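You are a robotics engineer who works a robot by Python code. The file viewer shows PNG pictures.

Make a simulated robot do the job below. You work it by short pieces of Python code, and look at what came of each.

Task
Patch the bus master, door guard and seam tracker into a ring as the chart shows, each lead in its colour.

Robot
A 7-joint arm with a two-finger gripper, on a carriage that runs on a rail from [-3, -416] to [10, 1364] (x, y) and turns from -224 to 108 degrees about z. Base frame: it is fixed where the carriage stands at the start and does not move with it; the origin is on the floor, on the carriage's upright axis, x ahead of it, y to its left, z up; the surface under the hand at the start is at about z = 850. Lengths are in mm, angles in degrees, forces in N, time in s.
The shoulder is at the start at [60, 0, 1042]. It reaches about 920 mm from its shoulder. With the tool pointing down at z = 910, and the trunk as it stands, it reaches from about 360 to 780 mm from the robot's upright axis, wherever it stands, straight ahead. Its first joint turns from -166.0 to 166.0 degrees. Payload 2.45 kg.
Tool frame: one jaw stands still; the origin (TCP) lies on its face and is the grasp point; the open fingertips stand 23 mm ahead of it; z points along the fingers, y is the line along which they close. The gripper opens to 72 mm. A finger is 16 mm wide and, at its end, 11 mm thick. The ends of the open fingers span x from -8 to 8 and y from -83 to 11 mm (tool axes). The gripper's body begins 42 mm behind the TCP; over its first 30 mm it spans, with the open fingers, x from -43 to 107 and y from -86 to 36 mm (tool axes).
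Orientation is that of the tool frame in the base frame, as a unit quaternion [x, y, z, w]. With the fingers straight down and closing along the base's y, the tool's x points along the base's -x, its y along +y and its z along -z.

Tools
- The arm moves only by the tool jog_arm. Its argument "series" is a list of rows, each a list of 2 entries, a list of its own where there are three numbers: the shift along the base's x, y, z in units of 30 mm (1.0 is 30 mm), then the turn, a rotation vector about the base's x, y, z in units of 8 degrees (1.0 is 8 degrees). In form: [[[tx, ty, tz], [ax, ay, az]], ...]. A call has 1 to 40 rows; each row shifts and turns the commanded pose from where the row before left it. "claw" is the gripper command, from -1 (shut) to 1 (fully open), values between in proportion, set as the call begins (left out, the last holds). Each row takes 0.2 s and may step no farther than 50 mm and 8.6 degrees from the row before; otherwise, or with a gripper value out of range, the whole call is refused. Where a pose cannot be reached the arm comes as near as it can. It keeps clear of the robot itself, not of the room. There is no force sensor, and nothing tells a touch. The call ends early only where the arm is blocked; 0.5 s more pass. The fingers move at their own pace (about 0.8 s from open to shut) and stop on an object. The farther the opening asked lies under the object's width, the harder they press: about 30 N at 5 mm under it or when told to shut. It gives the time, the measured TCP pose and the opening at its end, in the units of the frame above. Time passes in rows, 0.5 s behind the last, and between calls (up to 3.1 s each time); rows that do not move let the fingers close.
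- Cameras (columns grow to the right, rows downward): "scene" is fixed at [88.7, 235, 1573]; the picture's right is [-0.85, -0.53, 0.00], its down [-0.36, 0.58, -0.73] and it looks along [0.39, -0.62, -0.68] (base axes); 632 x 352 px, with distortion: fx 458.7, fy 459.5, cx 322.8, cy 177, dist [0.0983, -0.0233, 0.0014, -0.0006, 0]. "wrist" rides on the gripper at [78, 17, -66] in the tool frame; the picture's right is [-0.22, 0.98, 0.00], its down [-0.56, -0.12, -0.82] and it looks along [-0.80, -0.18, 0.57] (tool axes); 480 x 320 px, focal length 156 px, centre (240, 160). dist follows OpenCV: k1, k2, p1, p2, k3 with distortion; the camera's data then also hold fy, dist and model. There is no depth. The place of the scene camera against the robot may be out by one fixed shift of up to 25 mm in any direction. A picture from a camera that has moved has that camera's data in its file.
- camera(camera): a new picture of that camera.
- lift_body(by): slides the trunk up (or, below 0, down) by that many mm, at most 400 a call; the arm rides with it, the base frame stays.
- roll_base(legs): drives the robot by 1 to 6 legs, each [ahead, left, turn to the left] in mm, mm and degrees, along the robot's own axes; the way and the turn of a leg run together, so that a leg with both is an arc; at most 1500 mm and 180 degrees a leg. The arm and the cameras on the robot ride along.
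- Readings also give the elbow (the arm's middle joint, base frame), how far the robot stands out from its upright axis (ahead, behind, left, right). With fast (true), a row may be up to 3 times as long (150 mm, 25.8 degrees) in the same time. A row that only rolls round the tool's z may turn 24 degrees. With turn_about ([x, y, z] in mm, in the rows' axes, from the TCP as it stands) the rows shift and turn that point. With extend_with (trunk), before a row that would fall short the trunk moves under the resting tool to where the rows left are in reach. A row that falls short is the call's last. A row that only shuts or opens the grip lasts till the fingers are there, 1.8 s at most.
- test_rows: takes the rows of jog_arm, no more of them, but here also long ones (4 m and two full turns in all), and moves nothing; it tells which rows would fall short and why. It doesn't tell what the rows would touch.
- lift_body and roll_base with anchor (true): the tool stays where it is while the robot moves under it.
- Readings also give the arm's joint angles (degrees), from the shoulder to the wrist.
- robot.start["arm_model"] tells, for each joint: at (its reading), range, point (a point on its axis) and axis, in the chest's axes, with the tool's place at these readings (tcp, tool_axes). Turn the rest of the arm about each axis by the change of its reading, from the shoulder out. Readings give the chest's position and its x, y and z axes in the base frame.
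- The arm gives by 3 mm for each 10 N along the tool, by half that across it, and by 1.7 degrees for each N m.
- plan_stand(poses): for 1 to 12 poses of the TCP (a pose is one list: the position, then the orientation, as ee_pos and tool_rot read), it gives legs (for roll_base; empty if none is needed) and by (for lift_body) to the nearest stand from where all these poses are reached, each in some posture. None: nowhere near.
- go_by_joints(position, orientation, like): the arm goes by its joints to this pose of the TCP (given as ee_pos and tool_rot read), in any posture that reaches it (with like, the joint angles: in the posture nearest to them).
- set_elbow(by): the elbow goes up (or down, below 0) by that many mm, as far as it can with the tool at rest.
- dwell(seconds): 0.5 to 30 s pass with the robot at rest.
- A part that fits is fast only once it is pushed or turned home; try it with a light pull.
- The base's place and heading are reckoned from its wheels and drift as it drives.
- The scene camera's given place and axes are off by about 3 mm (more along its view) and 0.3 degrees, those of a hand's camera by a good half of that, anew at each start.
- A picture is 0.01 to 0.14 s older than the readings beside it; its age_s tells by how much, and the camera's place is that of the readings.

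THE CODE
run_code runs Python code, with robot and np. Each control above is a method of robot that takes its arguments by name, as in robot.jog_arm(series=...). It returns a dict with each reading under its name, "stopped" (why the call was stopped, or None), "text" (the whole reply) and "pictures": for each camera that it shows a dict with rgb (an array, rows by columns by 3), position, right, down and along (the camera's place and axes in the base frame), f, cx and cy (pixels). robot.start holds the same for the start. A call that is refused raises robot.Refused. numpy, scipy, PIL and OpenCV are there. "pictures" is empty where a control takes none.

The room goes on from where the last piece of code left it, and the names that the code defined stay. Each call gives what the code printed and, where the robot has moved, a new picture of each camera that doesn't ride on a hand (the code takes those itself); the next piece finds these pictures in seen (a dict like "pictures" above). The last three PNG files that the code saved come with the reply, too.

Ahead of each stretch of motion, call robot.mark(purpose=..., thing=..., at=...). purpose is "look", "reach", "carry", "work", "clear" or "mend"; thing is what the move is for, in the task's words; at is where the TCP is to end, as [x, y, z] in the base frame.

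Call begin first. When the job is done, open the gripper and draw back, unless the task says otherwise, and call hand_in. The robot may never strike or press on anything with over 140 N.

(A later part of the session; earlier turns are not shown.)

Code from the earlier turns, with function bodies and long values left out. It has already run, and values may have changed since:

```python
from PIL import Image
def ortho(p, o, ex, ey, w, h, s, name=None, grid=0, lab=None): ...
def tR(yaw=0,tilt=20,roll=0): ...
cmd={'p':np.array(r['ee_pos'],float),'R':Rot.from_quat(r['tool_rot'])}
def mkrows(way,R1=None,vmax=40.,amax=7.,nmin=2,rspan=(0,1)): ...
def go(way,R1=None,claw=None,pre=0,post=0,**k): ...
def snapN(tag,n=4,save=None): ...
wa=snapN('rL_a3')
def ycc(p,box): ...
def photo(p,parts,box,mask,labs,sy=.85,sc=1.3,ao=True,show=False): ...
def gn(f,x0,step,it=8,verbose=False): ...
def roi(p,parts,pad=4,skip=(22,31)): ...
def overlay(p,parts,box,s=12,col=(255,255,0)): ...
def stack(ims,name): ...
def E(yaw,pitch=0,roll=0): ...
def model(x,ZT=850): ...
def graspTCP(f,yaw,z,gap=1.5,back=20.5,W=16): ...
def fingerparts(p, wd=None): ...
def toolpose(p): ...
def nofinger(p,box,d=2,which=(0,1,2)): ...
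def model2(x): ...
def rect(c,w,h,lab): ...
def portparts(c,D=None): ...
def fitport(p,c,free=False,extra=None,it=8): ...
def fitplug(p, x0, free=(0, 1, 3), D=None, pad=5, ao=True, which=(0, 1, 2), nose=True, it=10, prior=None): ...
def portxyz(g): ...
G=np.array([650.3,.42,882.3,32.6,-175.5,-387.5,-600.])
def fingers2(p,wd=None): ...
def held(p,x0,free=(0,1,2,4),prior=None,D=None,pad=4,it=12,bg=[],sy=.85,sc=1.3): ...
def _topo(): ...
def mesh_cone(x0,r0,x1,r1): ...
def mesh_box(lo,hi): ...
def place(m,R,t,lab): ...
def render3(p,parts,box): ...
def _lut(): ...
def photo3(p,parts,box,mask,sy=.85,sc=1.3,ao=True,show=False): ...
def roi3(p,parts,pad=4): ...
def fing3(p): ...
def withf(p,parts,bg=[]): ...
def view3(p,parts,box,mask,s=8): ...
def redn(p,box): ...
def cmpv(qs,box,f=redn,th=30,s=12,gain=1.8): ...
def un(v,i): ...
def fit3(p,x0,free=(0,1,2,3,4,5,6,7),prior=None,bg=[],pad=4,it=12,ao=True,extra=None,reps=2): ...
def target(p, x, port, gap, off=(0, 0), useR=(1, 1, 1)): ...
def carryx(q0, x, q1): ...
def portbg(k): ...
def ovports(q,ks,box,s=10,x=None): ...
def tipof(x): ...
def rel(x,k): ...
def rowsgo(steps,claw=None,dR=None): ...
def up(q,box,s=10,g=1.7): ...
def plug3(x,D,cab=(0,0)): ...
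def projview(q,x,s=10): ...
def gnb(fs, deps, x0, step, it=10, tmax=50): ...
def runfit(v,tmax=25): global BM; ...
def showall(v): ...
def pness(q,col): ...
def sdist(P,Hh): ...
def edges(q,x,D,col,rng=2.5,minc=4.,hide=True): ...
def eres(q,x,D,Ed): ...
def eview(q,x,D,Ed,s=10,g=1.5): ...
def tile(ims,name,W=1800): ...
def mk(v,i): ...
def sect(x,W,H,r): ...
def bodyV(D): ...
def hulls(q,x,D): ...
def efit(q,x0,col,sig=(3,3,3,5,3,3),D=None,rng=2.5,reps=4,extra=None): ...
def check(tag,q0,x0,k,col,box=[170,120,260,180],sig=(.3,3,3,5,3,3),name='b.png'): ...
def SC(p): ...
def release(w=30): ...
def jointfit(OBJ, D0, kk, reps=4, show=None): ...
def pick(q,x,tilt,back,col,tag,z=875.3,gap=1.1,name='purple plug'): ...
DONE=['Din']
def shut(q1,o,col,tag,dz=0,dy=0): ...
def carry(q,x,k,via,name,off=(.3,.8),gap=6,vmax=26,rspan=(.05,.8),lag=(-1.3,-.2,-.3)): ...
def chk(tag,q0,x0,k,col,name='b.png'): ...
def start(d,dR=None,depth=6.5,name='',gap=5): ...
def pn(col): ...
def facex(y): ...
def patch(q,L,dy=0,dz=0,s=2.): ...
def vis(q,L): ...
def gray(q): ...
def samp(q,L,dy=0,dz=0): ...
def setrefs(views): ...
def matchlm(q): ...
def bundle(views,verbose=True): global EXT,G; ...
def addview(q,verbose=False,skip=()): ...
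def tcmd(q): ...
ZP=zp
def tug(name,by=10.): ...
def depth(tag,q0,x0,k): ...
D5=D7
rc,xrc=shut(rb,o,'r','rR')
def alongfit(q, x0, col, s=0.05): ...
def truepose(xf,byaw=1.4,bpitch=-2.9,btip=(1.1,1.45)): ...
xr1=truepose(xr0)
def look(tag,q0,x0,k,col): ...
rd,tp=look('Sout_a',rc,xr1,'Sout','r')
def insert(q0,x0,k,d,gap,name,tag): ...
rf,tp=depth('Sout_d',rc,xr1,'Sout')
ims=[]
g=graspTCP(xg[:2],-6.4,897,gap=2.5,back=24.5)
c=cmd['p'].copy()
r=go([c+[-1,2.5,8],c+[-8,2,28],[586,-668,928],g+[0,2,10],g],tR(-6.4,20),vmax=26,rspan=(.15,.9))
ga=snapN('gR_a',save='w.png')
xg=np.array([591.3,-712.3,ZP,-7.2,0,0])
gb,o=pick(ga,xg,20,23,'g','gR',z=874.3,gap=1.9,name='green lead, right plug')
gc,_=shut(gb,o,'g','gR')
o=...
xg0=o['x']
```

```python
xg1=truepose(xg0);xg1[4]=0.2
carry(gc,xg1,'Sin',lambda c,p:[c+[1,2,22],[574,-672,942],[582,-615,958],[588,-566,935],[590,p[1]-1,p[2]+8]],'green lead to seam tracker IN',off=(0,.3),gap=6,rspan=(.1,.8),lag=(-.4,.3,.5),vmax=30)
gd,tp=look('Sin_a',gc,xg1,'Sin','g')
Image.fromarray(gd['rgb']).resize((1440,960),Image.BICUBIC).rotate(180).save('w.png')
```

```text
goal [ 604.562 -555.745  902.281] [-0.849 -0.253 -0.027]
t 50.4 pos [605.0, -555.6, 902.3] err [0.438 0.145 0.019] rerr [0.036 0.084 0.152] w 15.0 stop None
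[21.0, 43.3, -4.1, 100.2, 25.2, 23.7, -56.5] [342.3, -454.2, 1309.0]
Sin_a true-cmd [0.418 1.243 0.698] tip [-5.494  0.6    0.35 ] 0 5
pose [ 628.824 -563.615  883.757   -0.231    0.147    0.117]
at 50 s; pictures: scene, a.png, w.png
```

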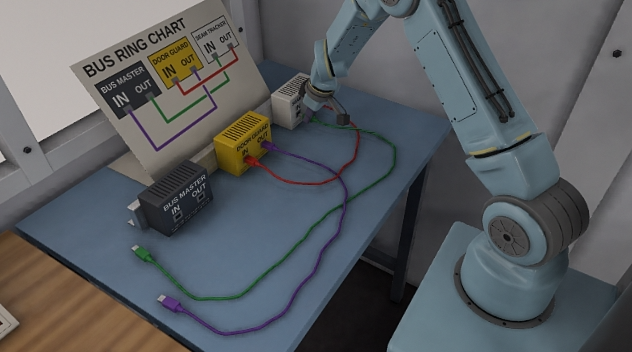

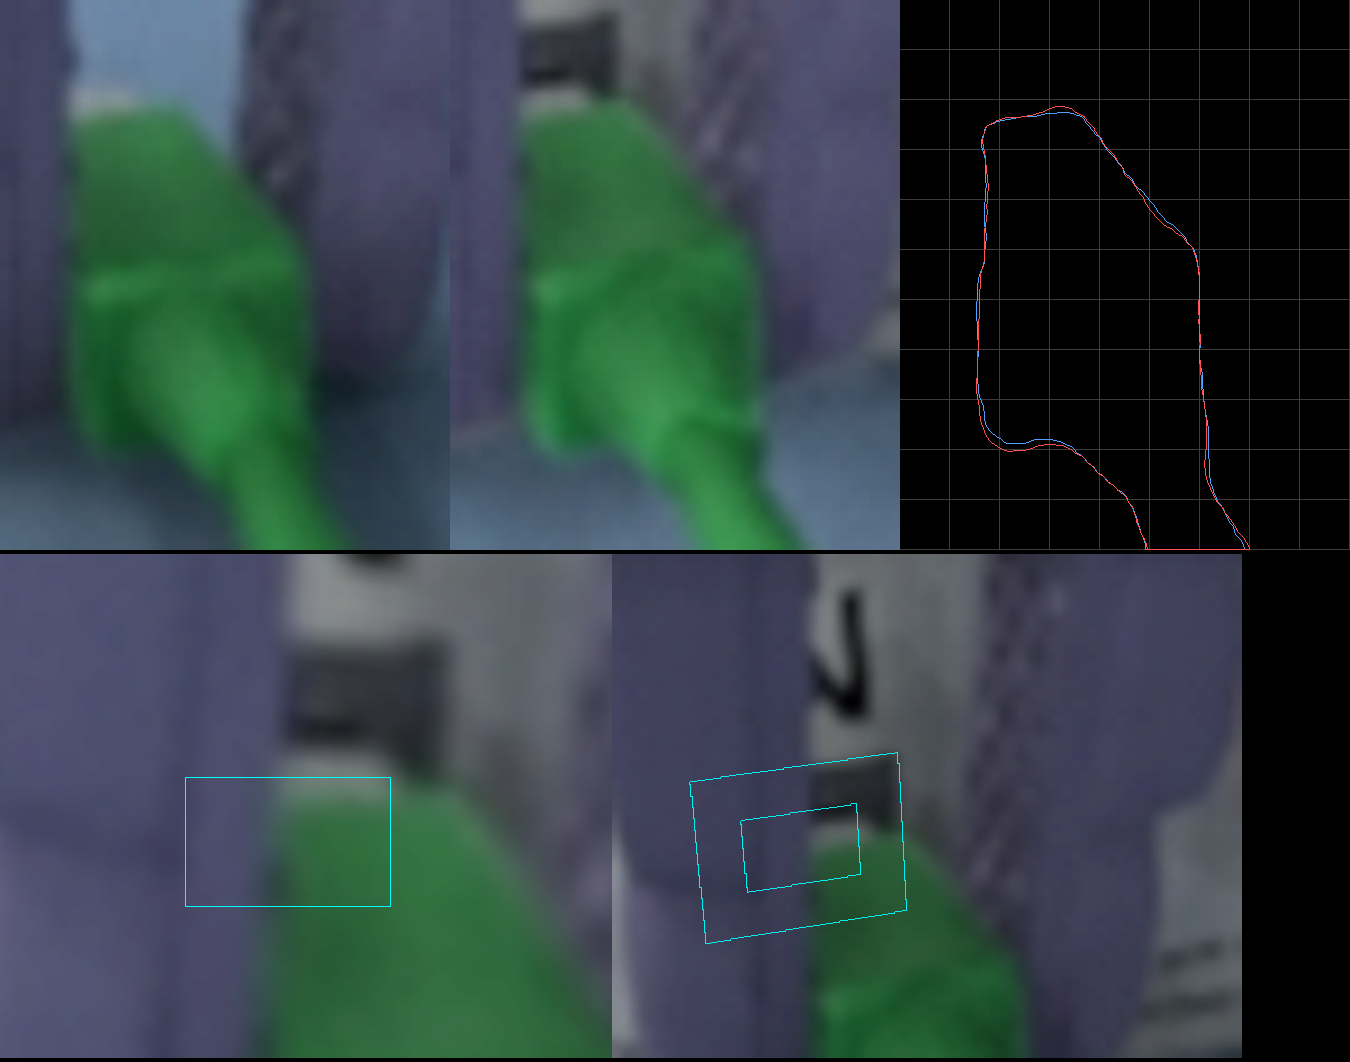

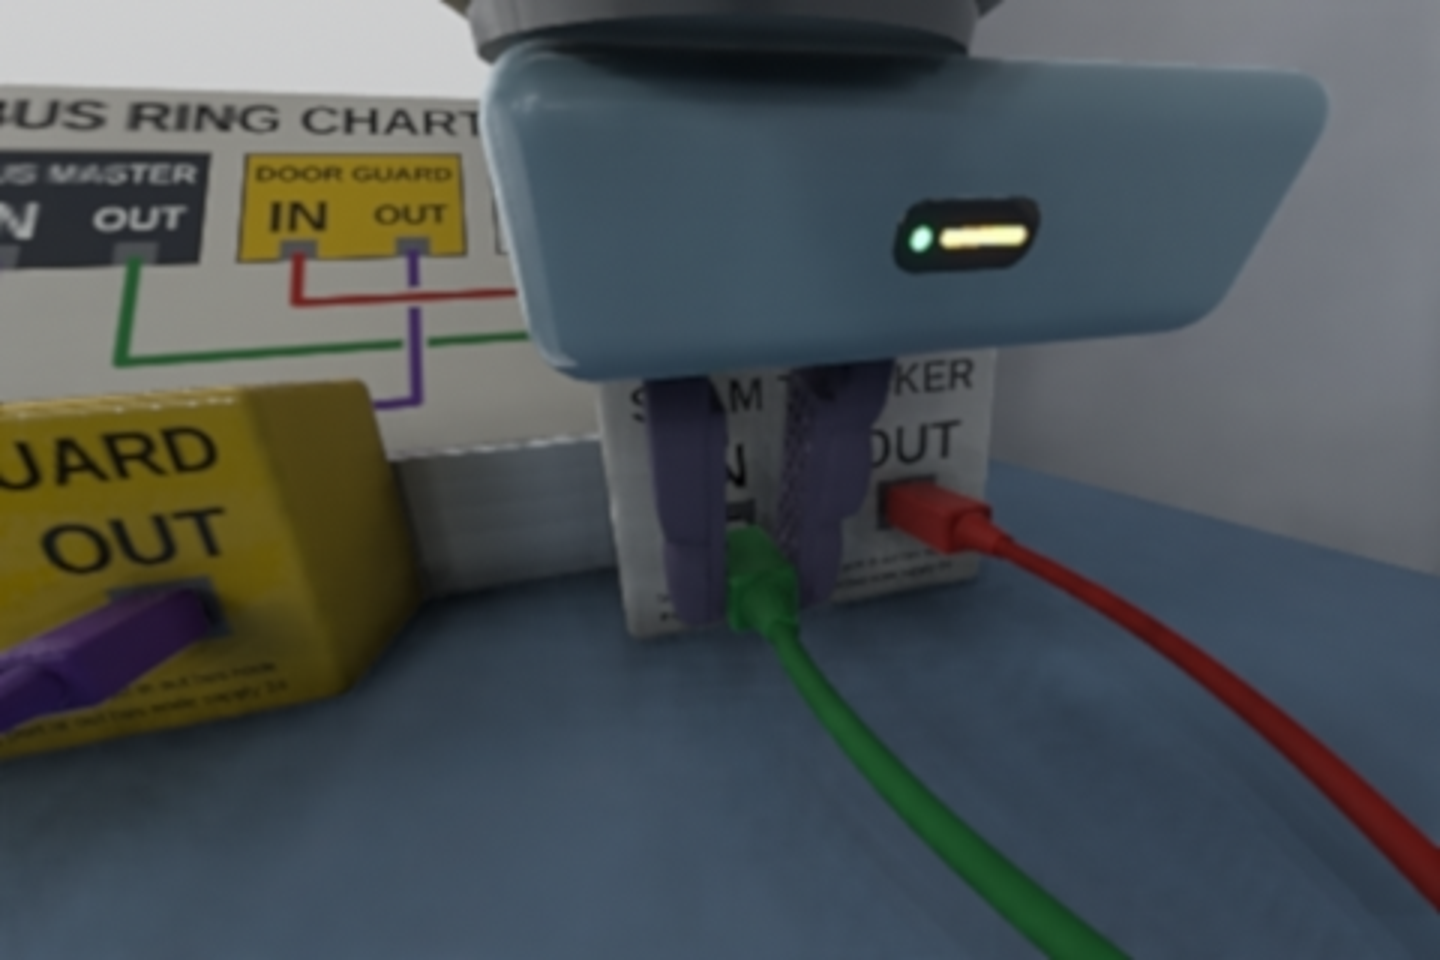

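```python
ge,tp,ok=insert(gc,xg1,'Sin',(-.2,-.4),5.5,'green plug into seam tracker IN','Sin')
gf=ge
if ok and tp[0]>10.7:
    tug('green plug in seam tracker IN',-tcmd(ge)[0]+3.1)
    gf,tp=depth('Sin_d',gc,xg1,'Sin')
stack([cmpv([gd,ge,gf],(200,100,245,155),pn('g'),18,10,2.2)],'a.png')
ortho(SC(seen['scene']),(720,60,856),(0,-1,0),(-1,0,0),860,430,2,'c.png',50)
```

```text
t 51.8 pos [614.8, -556.0, 902.5] err [-1.762 -0.055  0.619] rerr [0.17  0.215 0.06 ] w 15.0 stop None
Sin_b true-cmd [-1.737  0.634  0.831] tip [ 4.443 -0.118  0.026] 0 5
t 53.0 pos [622.2, -555.4, 902.3] err [-6.582  0.545  0.419] rerr [0.287 0.798 0.08 ] w 15.0 stop None
Sin_c true-cmd [-6.861  0.552  1.259] tip [11.327 -0.107  0.059] 0 4
t 53.8 pos [621.8, -555.5, 901.8] err [ 2.979  0.445 -0.081] rerr [ 0.127 -0.143  0.285] w 15.0 stop None
Sin_d true-cmd [2.778 0.449 0.787] tip [11.272 -0.156  0.119] 0 4
at 54 s; pictures: scene, a.png, c.png
```

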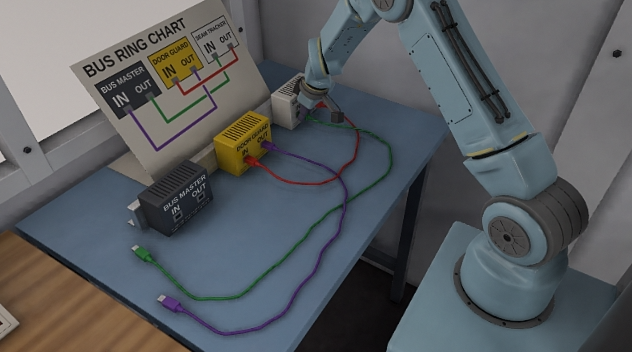

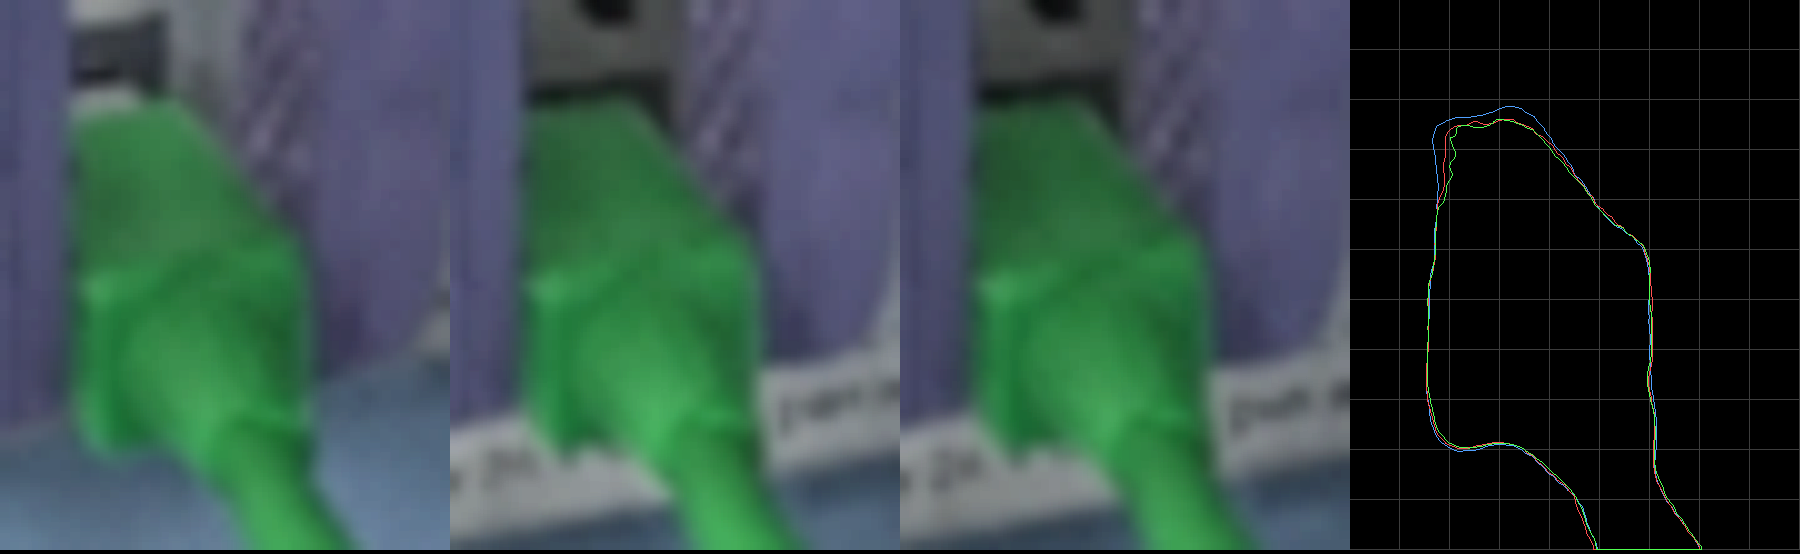

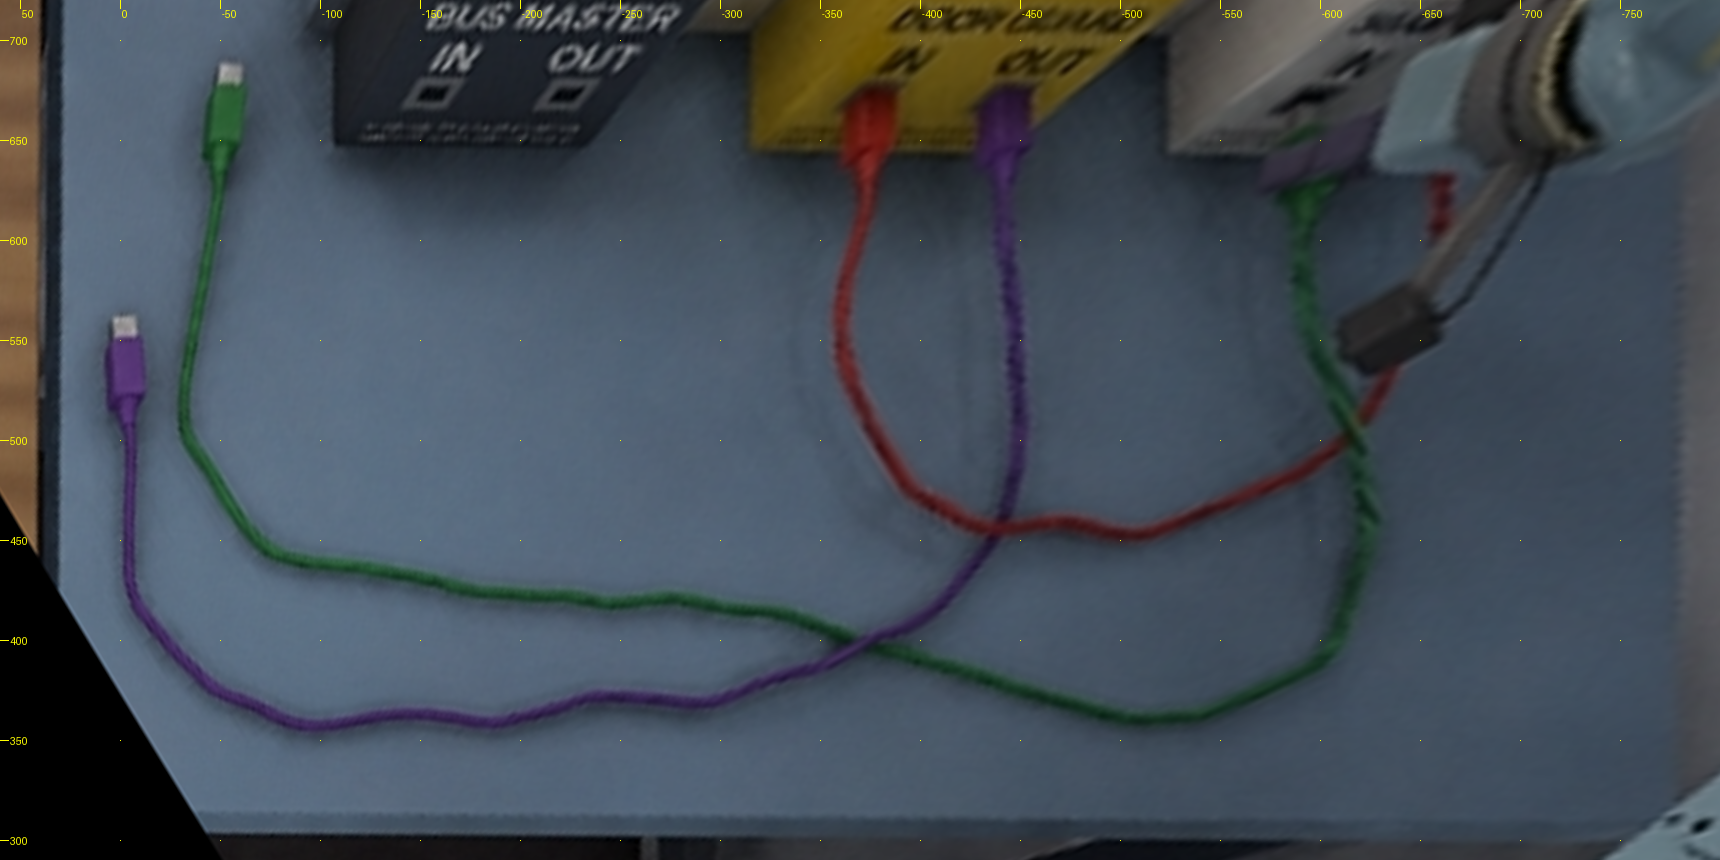

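```python
DONE.append('Sin')
def scN(n=6):
    ps=[robot.camera(camera='scene')['pictures']['scene'] for i in range(n)];S=SC(ps[0]);S['rgb']=np.clip(np.mean([p['rgb'] for p in ps],0)+.5,0,255).astype(np.uint8);return S
S=scN()
# shift of the scene camera against the present port frame
sp={k:fitport(S,c) for k,c in portxyz(G).items() if k in('Min','Mout')};print({k:o['c']-portxyz(G)[k] for k,o in sp.items()})
ims=[]
for x0,col in(([675,-54,ZP,-4,0,0],'g'),([548,-2,ZP,0,0,0],'p')):
    o=efit(S,x0,col,sig=(4,4,.05,8,.1,.1),rng=2);print(o['x'],o['sd'],o['rms']);ims.append(eview(S,o['x'],D5,edges(S,o['x'],D5,col),16))
tile(ims,'a.png')
ortho(wa['ba'],(648.3,-90,950),(0,-1,0),(0,0,-1),100,110,8,'b.png',10)
for tilt in(20,24,27,30):
    for yaw in(-5,0):
        g=graspTCP([673.5,-53.3],yaw,874.7,gap=1.3,back=17+19*np.sin(np.radians(tilt)),W=16.3);R=tR(yaw,tilt)
        print(tilt,yaw,g,R.apply([-18,-66,-42])+g,R.apply([-43,-40,-45])+g)
```

```text
{'Min': array([0.   , 3.709, 2.079]), 'Mout': array([0.   , 3.667, 1.94 ])}
[673.611 -54.111 855.897  -6.429   0.001  -0.007] [0.432 0.438 0.05  1.449 0.1   0.1  ] 0.305289973007515
[548.139  -2.12  855.897   2.761   0.002  -0.008] [0.329 0.318 0.05  0.915 0.1   0.1  ] 0.24084247894758998
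20 -5 [650.915 -41.838 874.7  ] [ 647.702 -107.809  920.323] [672.349 -83.866 931.693]
20 0 [650.002 -43.85  874.7  ] [ 652.551 -109.85   920.323] [675.017 -83.85  931.693]
24 -5 [649.69  -41.731 874.7  ] [ 643.301 -107.424  920.39 ] [667.103 -83.407 933.299]
24 0 [648.772 -43.85  874.7  ] [ 648.133 -109.85   920.39 ] [669.751 -83.85  933.299]
27 -5 [648.795 -41.653 874.7  ] [ 640.025 -107.137  920.294] [663.125 -83.059 934.317]
27 0 [647.874 -43.85  874.7  ] [ 644.845 -109.85   920.294] [665.758 -83.85  934.317]
30 -5 [647.924 -41.576 874.7  ] [ 636.781 -106.854  920.073] [659.121 -82.709 935.171]
30 0 [647.   -43.85 874.7 ] [ 641.588 -109.85   920.073] [661.739 -83.85  935.171]
at 54 s; pictures: a.png, b.png
```

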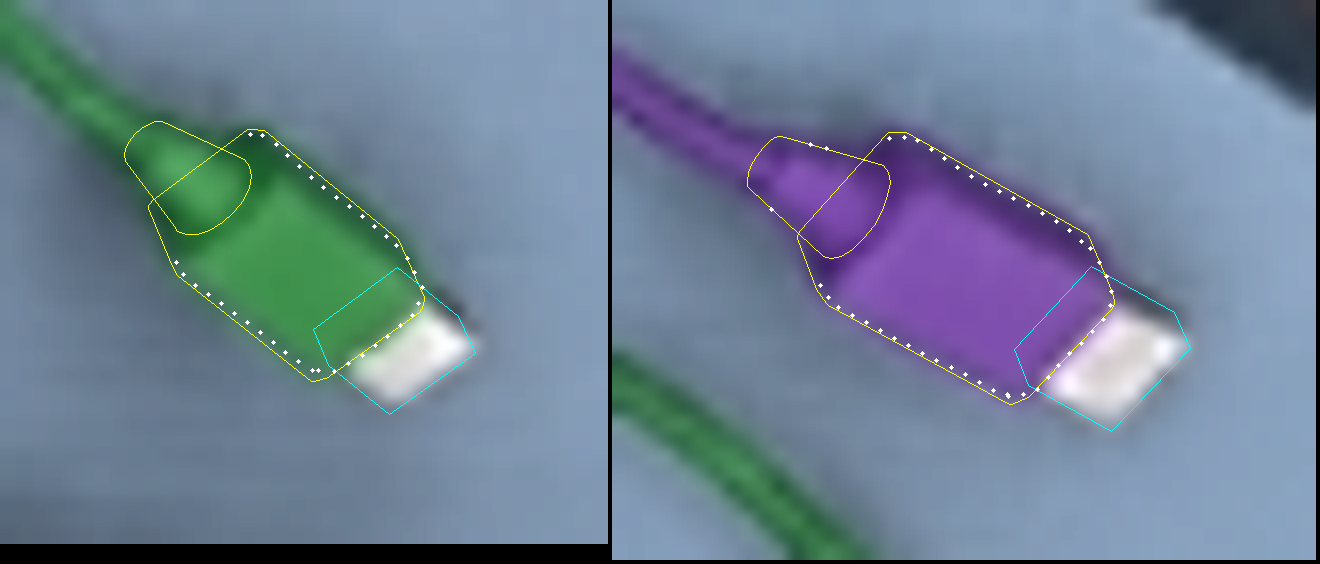

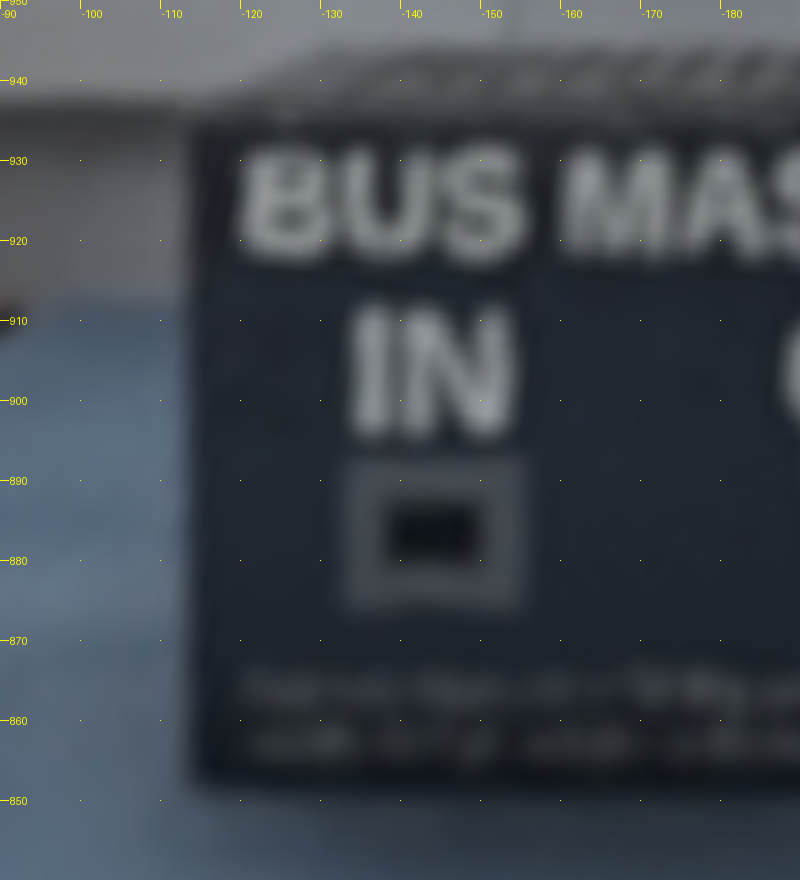

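```python
release()
g=graspTCP([674,-55],-5,899,gap=2.5,back=29);print(g)
c=cmd['p'].copy()
robot.mark(purpose='reach',thing='green lead, left plug',at=[649.,-43.,875.])
way=[c+[-1,2.5,8],c+[-9,3,32],[598,-480,955],[600,-200,955],[622,-70,935],g+[-5,0,10],g]
rows,_,_=mkrows(way,tR(-5,25),vmax=46,rspan=(.1,.9));print(len(rows),robot.test_rows(series=rows)['text'])
r=go(way,tR(-5,25),vmax=46,rspan=(.1,.9))
print(r['joint angles'],r['elbow'])
ha=snapN('gL_a',save='w.png');addview(ha,True,skip=DONE);print(tcmd(ha),list(ha['ports']),len(ha['lm']))
o=efit(ha['ba'],[674,-55,ZP+.4,-4,-2.7,0],'g',sig=(4,4,.05,5,.3,1),rng=4);print(o['x'],o['sd'],o['rms'],truepose(o['x']))
tile([o['im']],'a.png')
```

```text
t 54.4 pos [619.3, -555.8, 903.5] err [0.479 0.145 1.619] rerr [ 0.261 -0.031  0.192] w 29.7 stop None
[646.025 -42.012 899.   ]
19 every row is in reach
t 58.7 pos [644.7, -41.1, 900.2] err [-1.325  0.912  1.2  ] rerr [-0.1    0.046  0.166] w 29.7 stop None
[-52.4, 57.3, -37.8, 83.9, 25.3, 32.8, 4.3] [292.6, -70.3, 1234.4]
cost 142 565 G [ 647.247    0.333  883.418   32.03  -176.005 -386.003 -596.283] ext [-0.344  0.085 -0.067  0.038  0.005  0.037]
[-1.507  2.114 -0.144] ['Min', 'Mout'] 4
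[672.153 -56.628 856.277  -6.145  -2.625  -1.169] [0.215 0.131 0.05  0.366 0.283 0.666] 0.3514816390015032 [672.058 -57.429 855.434  -7.545   0.275   0.   ]
at 59 s; pictures: scene, w.png, a.png
```

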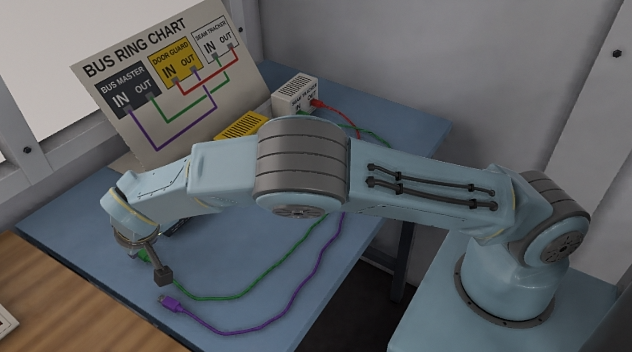

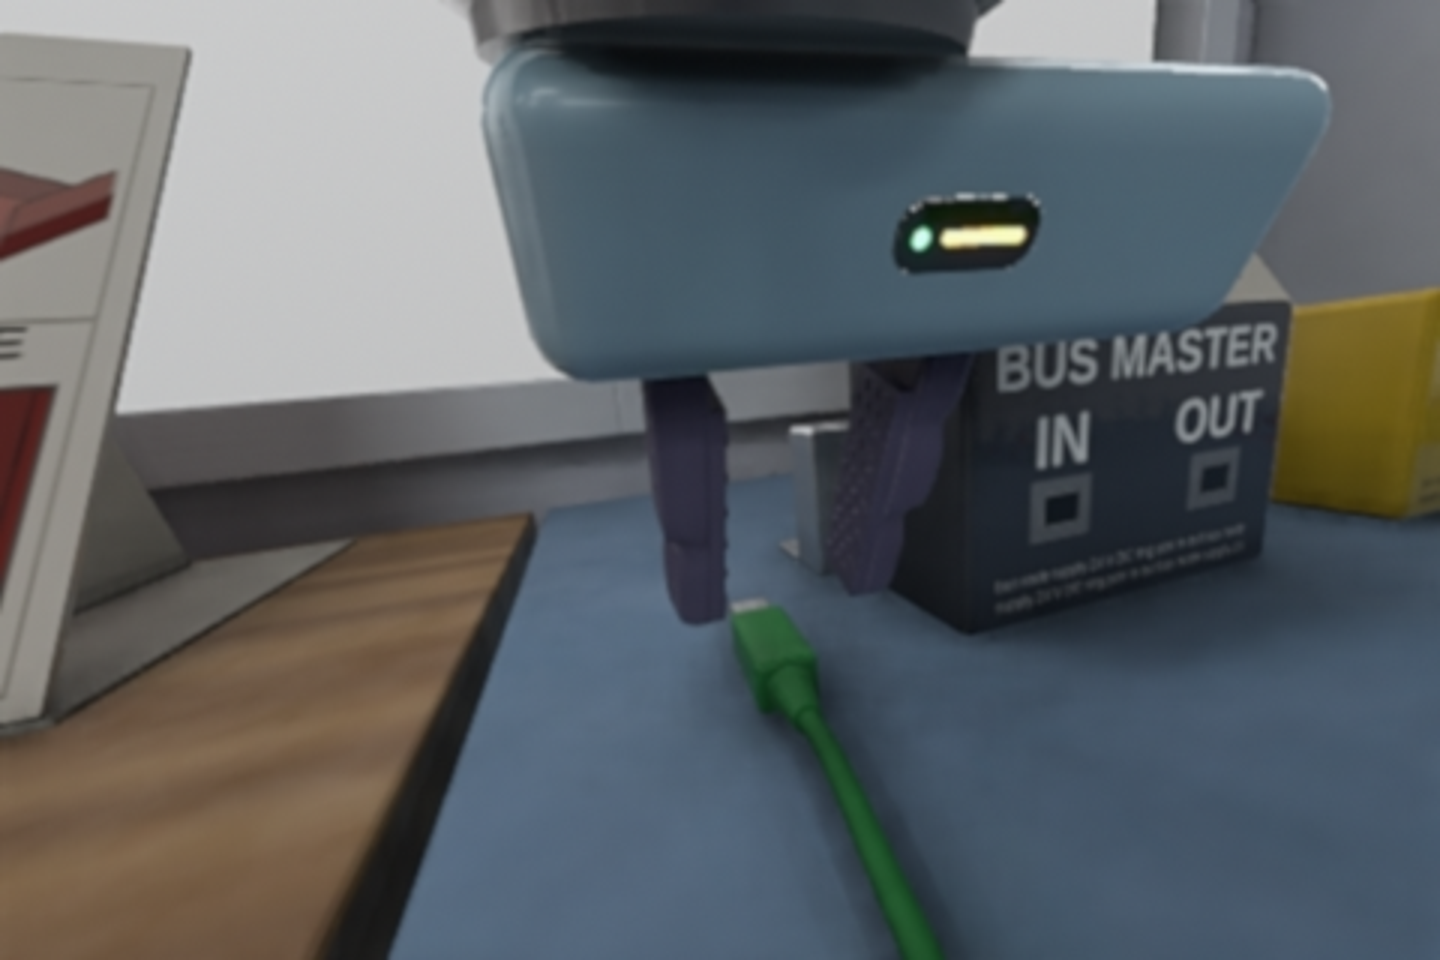

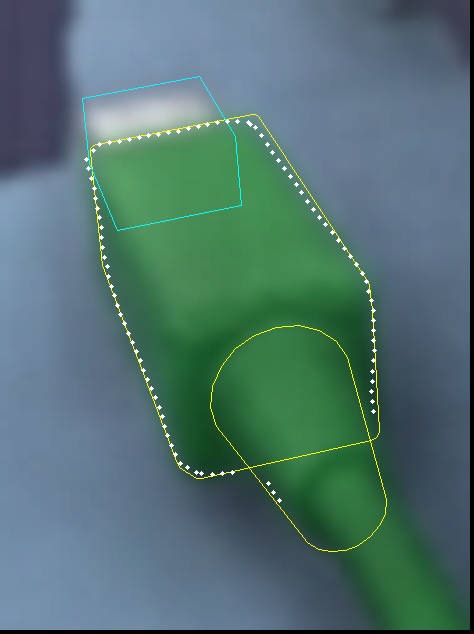

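```python
xh0=np.array([672.8,-56.8,ZP,-6.2,0,0])
hb,o=pick(ha,xh0,25,24.5,'g','gL',z=874.8,gap=.7,name='green lead, left plug')
for q in(ha,hb): o1=alongfit(q,xh0,'g');print(q['tag'],o1['x'],o1['rms'],truepose(o1['x']))
tile([o['im'],up(hb,(120,70,330,200),6)],'a.png',1800)
```

```text
t 59.7 pos [647.7, -45.5, 875.9] err [-1.699 -0.144  1.1  ] rerr [0.041 0.127 0.218] w 29.7 stop None
true-cmd [-2.445  0.246  0.767] plug [672.238 -56.539 855.904  -5.947  -0.507  -0.256] in tool [-1.988 -8.754 22.722] ['Min', 'Mout']
gL_a [672.82  -56.662 855.654  -5.936  -1.524  -2.135] 0.2758481405206787 [672.739 -57.465 854.811  -7.336   1.376   0.   ]
gL_c [672.799 -56.816 855.825  -5.858  -1.435  -1.584] 0.1473376719158252 [672.72  -57.619 854.982  -7.258   1.465   0.   ]
at 60 s; pictures: scene, a.png
```

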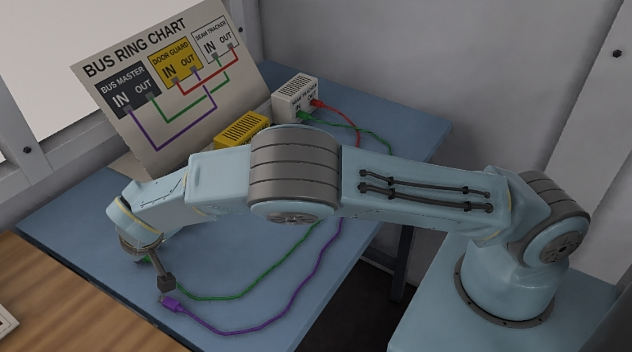

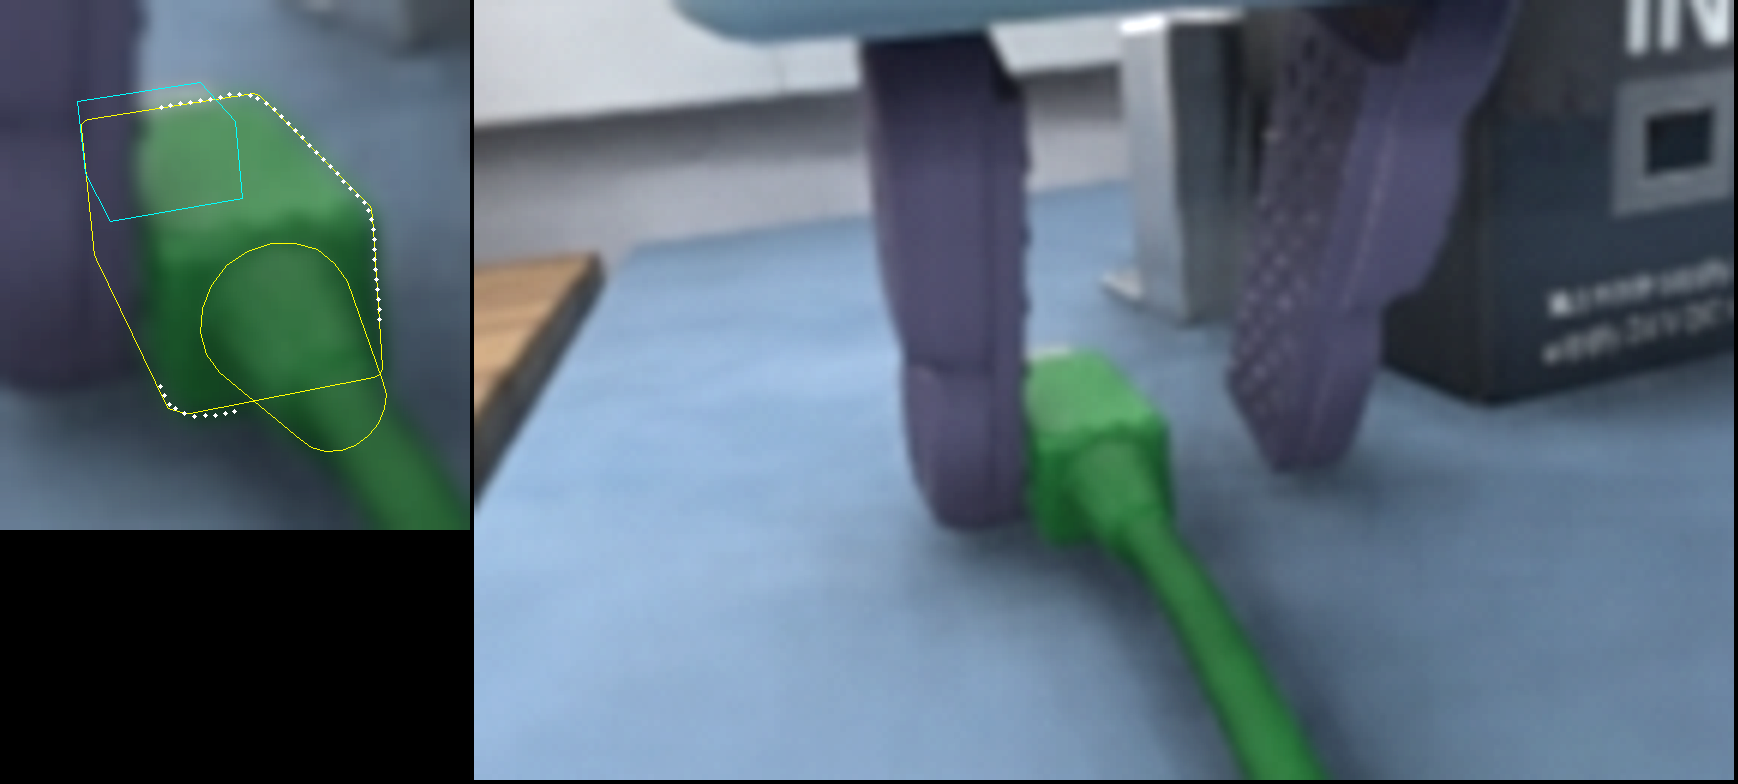

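```python
hc,_=shut(hb,o,'g','gL',dz=-1.0)
o1=alongfit(hc,xh0,'g');print(o1['x'],o1['rms'],truepose(o1['x']));xh1f=o1['x']
```

```text
t 60.4 pos [647.2, -46.3, 874.5] err [-2.199 -0.944  0.7  ] rerr [0.041 0.127 0.218] w 14.6 stop None
true-cmd [-2.935  0.577  1.132] held [672.51  -55.408 855.937  -4.279  -1.365  -1.118] 0.22 in tool [-2.779 -8.353 22.594] tool yaw [-6.03  -4.883  0.17 ]
[672.942 -55.475 855.946  -3.992  -1.928  -1.172] 0.22179093265424743 [672.884 -56.28  855.104  -5.392   0.972   0.   ]
at 60 s; pictures: scene, a.png
```

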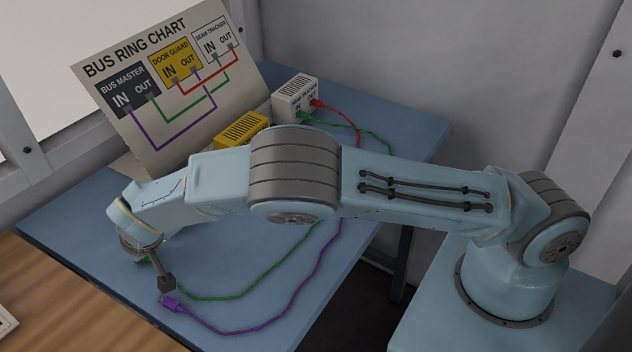

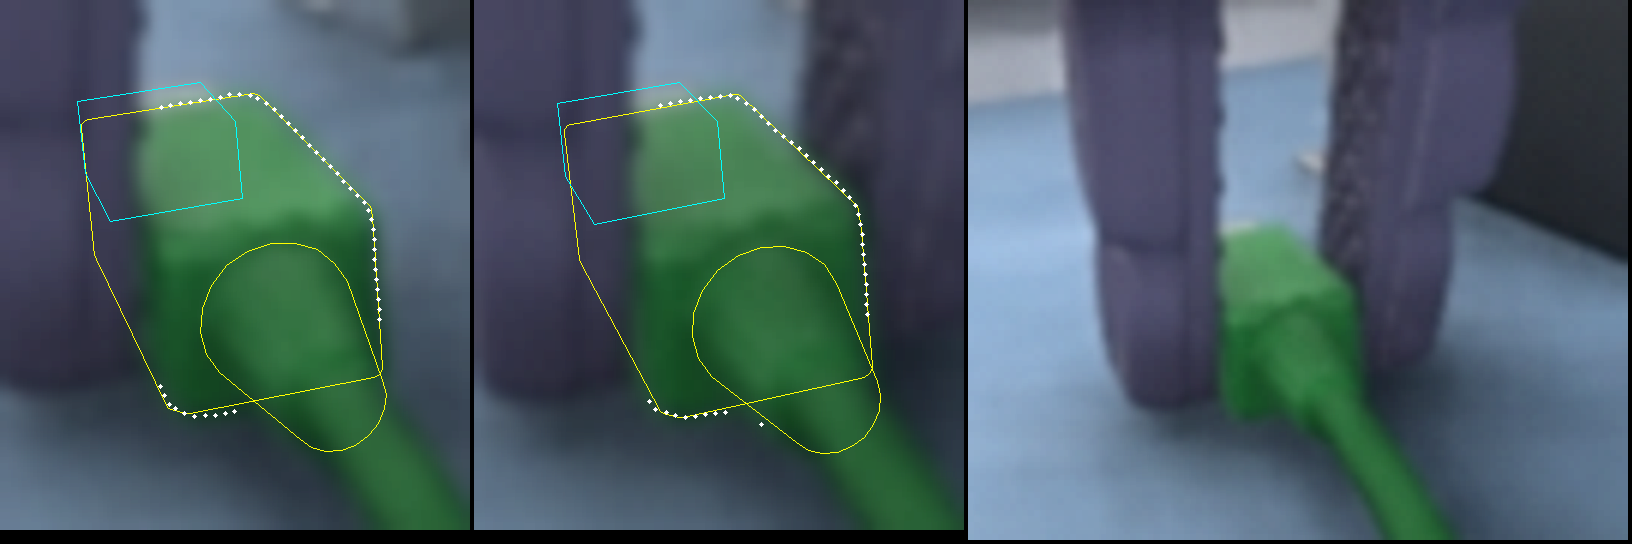

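```python
xh1=truepose(xh1f,btip=(1.1,1.0));xh1[4]=0.4;print(xh1,tipof(xh1))
carry(hc,xh1,'Mout',lambda c,p:[c+[-7,0,10],c+[-36,-8,34],[592,-100,922],[588,p[1]+14,p[2]+5]],'green lead to bus master OUT',off=(0,.2),gap=6,rspan=(.2,.8),lag=(-.8,.3,.4),vmax=30)
hd,tp=look('Mout_a',hc,xh1,'Mout','g')
Image.fromarray(hd['rgb']).resize((1440,960),Image.BICUBIC).rotate(180).save('w.png')
```

```text
[672.884 -56.28  855.554  -5.392   0.4     0.   ] [684.83  -57.408 855.47 ]
goal [ 603.836 -199.116  902.438] [-0.988 -5.283  0.175]
t 63.1 pos [603.0, -200.1, 903.2] err [-0.836 -0.984  0.762] rerr [-0.036 -0.146 -0.172] w 14.6 stop None
[-29.9, 41.6, -18.1, 109.4, 28.1, 8.3, -11.3] [317.3, -200.2, 1321.4]
Mout_a true-cmd [-1.447 -0.38   0.702] tip [-6.97  -1.044  0.559] 1 8
pose [ 629.636 -209.     884.01    -0.502   -0.091    0.118]
at 63 s; pictures: scene, a.png, w.png
```

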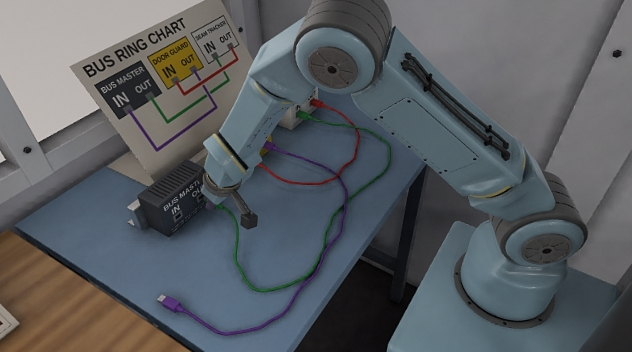

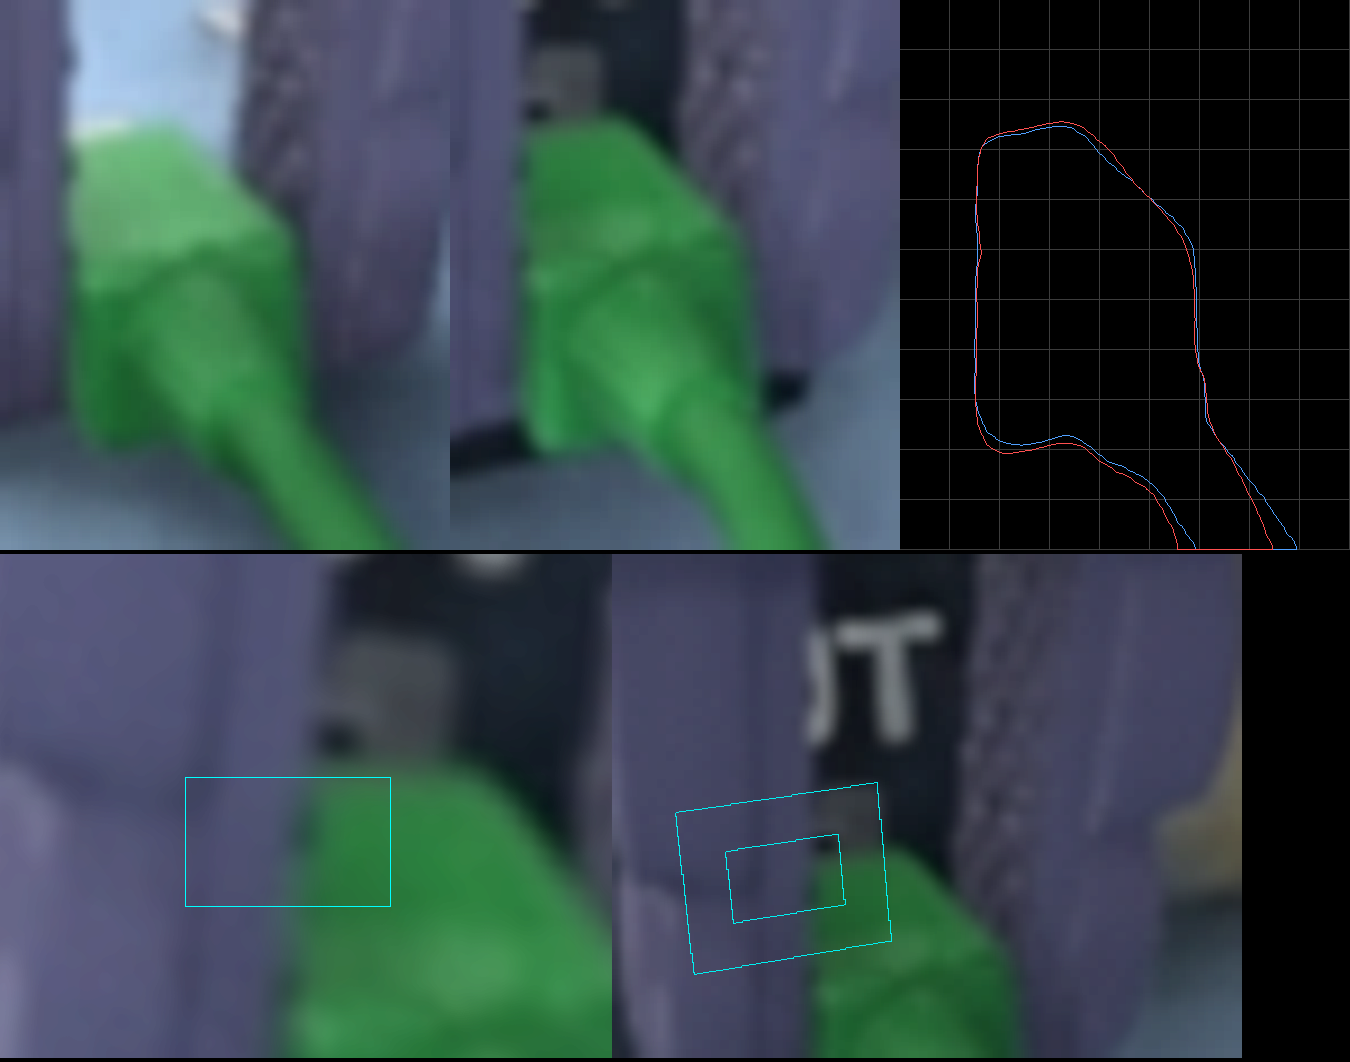

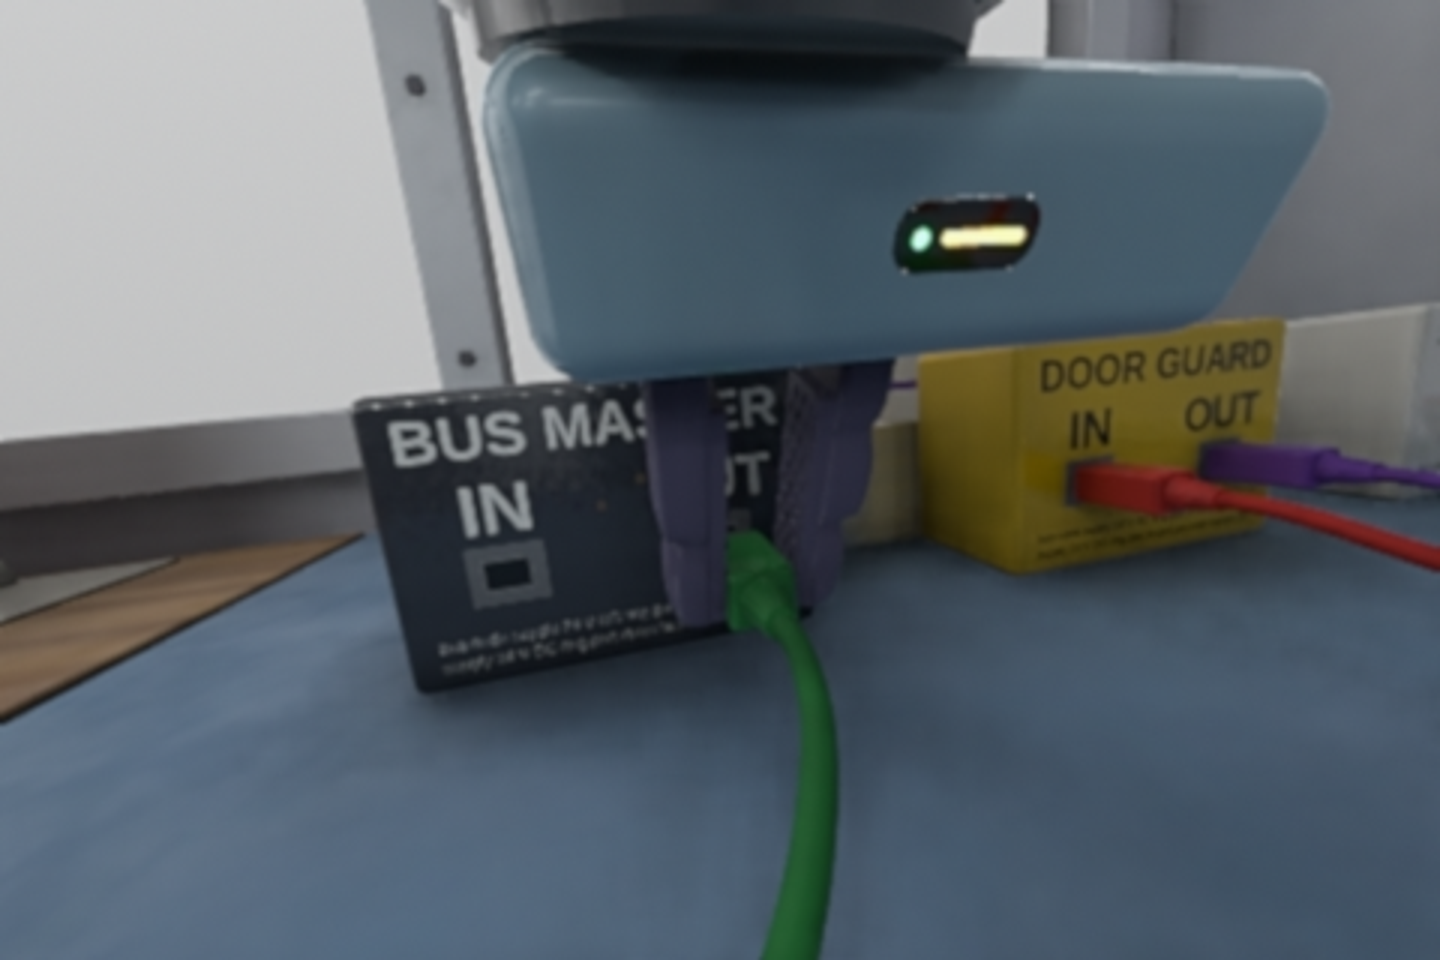

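```python
he,tp,ok=insert(hc,xh1,'Mout',(1.4,-.4),6.5,'green plug into bus master OUT','Mout')
hf=he
if ok and tp[0]>10.7:
    tug('green plug in bus master OUT',-tcmd(he)[0]+3.1)
    hf,tp=depth('Mout_d',hc,xh1,'Mout')
stack([cmpv([hd,he,hf],(200,100,245,155),pn('g'),18,10,2.2)],'a.png')
S=scN();ortho(S,(720,60,856),(0,-1,0),(-1,0,0),860,430,2,'c.png',50)
o=efit(S,[548,-2,ZP,2,0,0],'p',sig=(4,4,.05,8,.1,.1),rng=2);print(o['x'],o['sd'],o['rms'])
```

```text
t 64.6 pos [615.3, -198.6, 901.8] err [-1.536 -0.884 -0.238] rerr [ 0.077  0.102 -0.146] w 14.6 stop None
Mout_b true-cmd [-1.333 -0.781  0.448] tip [ 6.039 -0.05  -0.273] 1 9
t 65.8 pos [621.6, -199.0, 902.8] err [-6.264 -1.284  0.762] rerr [-0.006  0.463 -0.281] w 14.6 stop None
Mout_c true-cmd [-6.113 -0.981  0.634] tip [12.085 -0.152 -0.281] 1 9
t 66.6 pos [621.3, -199.2, 902.4] err [ 2.649 -1.484  0.362] rerr [ 0.074 -0.259 -0.146] w 14.6 stop None
Mout_d true-cmd [ 2.671 -1.263  0.322] tip [11.951 -0.137 -0.154] 1 9
[548.224  -2.128 855.897   2.758   0.002  -0.007] [0.323 0.314 0.05  0.917 0.1   0.1  ] 0.24370907673362954
at 67 s; pictures: scene, a.png, c.png
```

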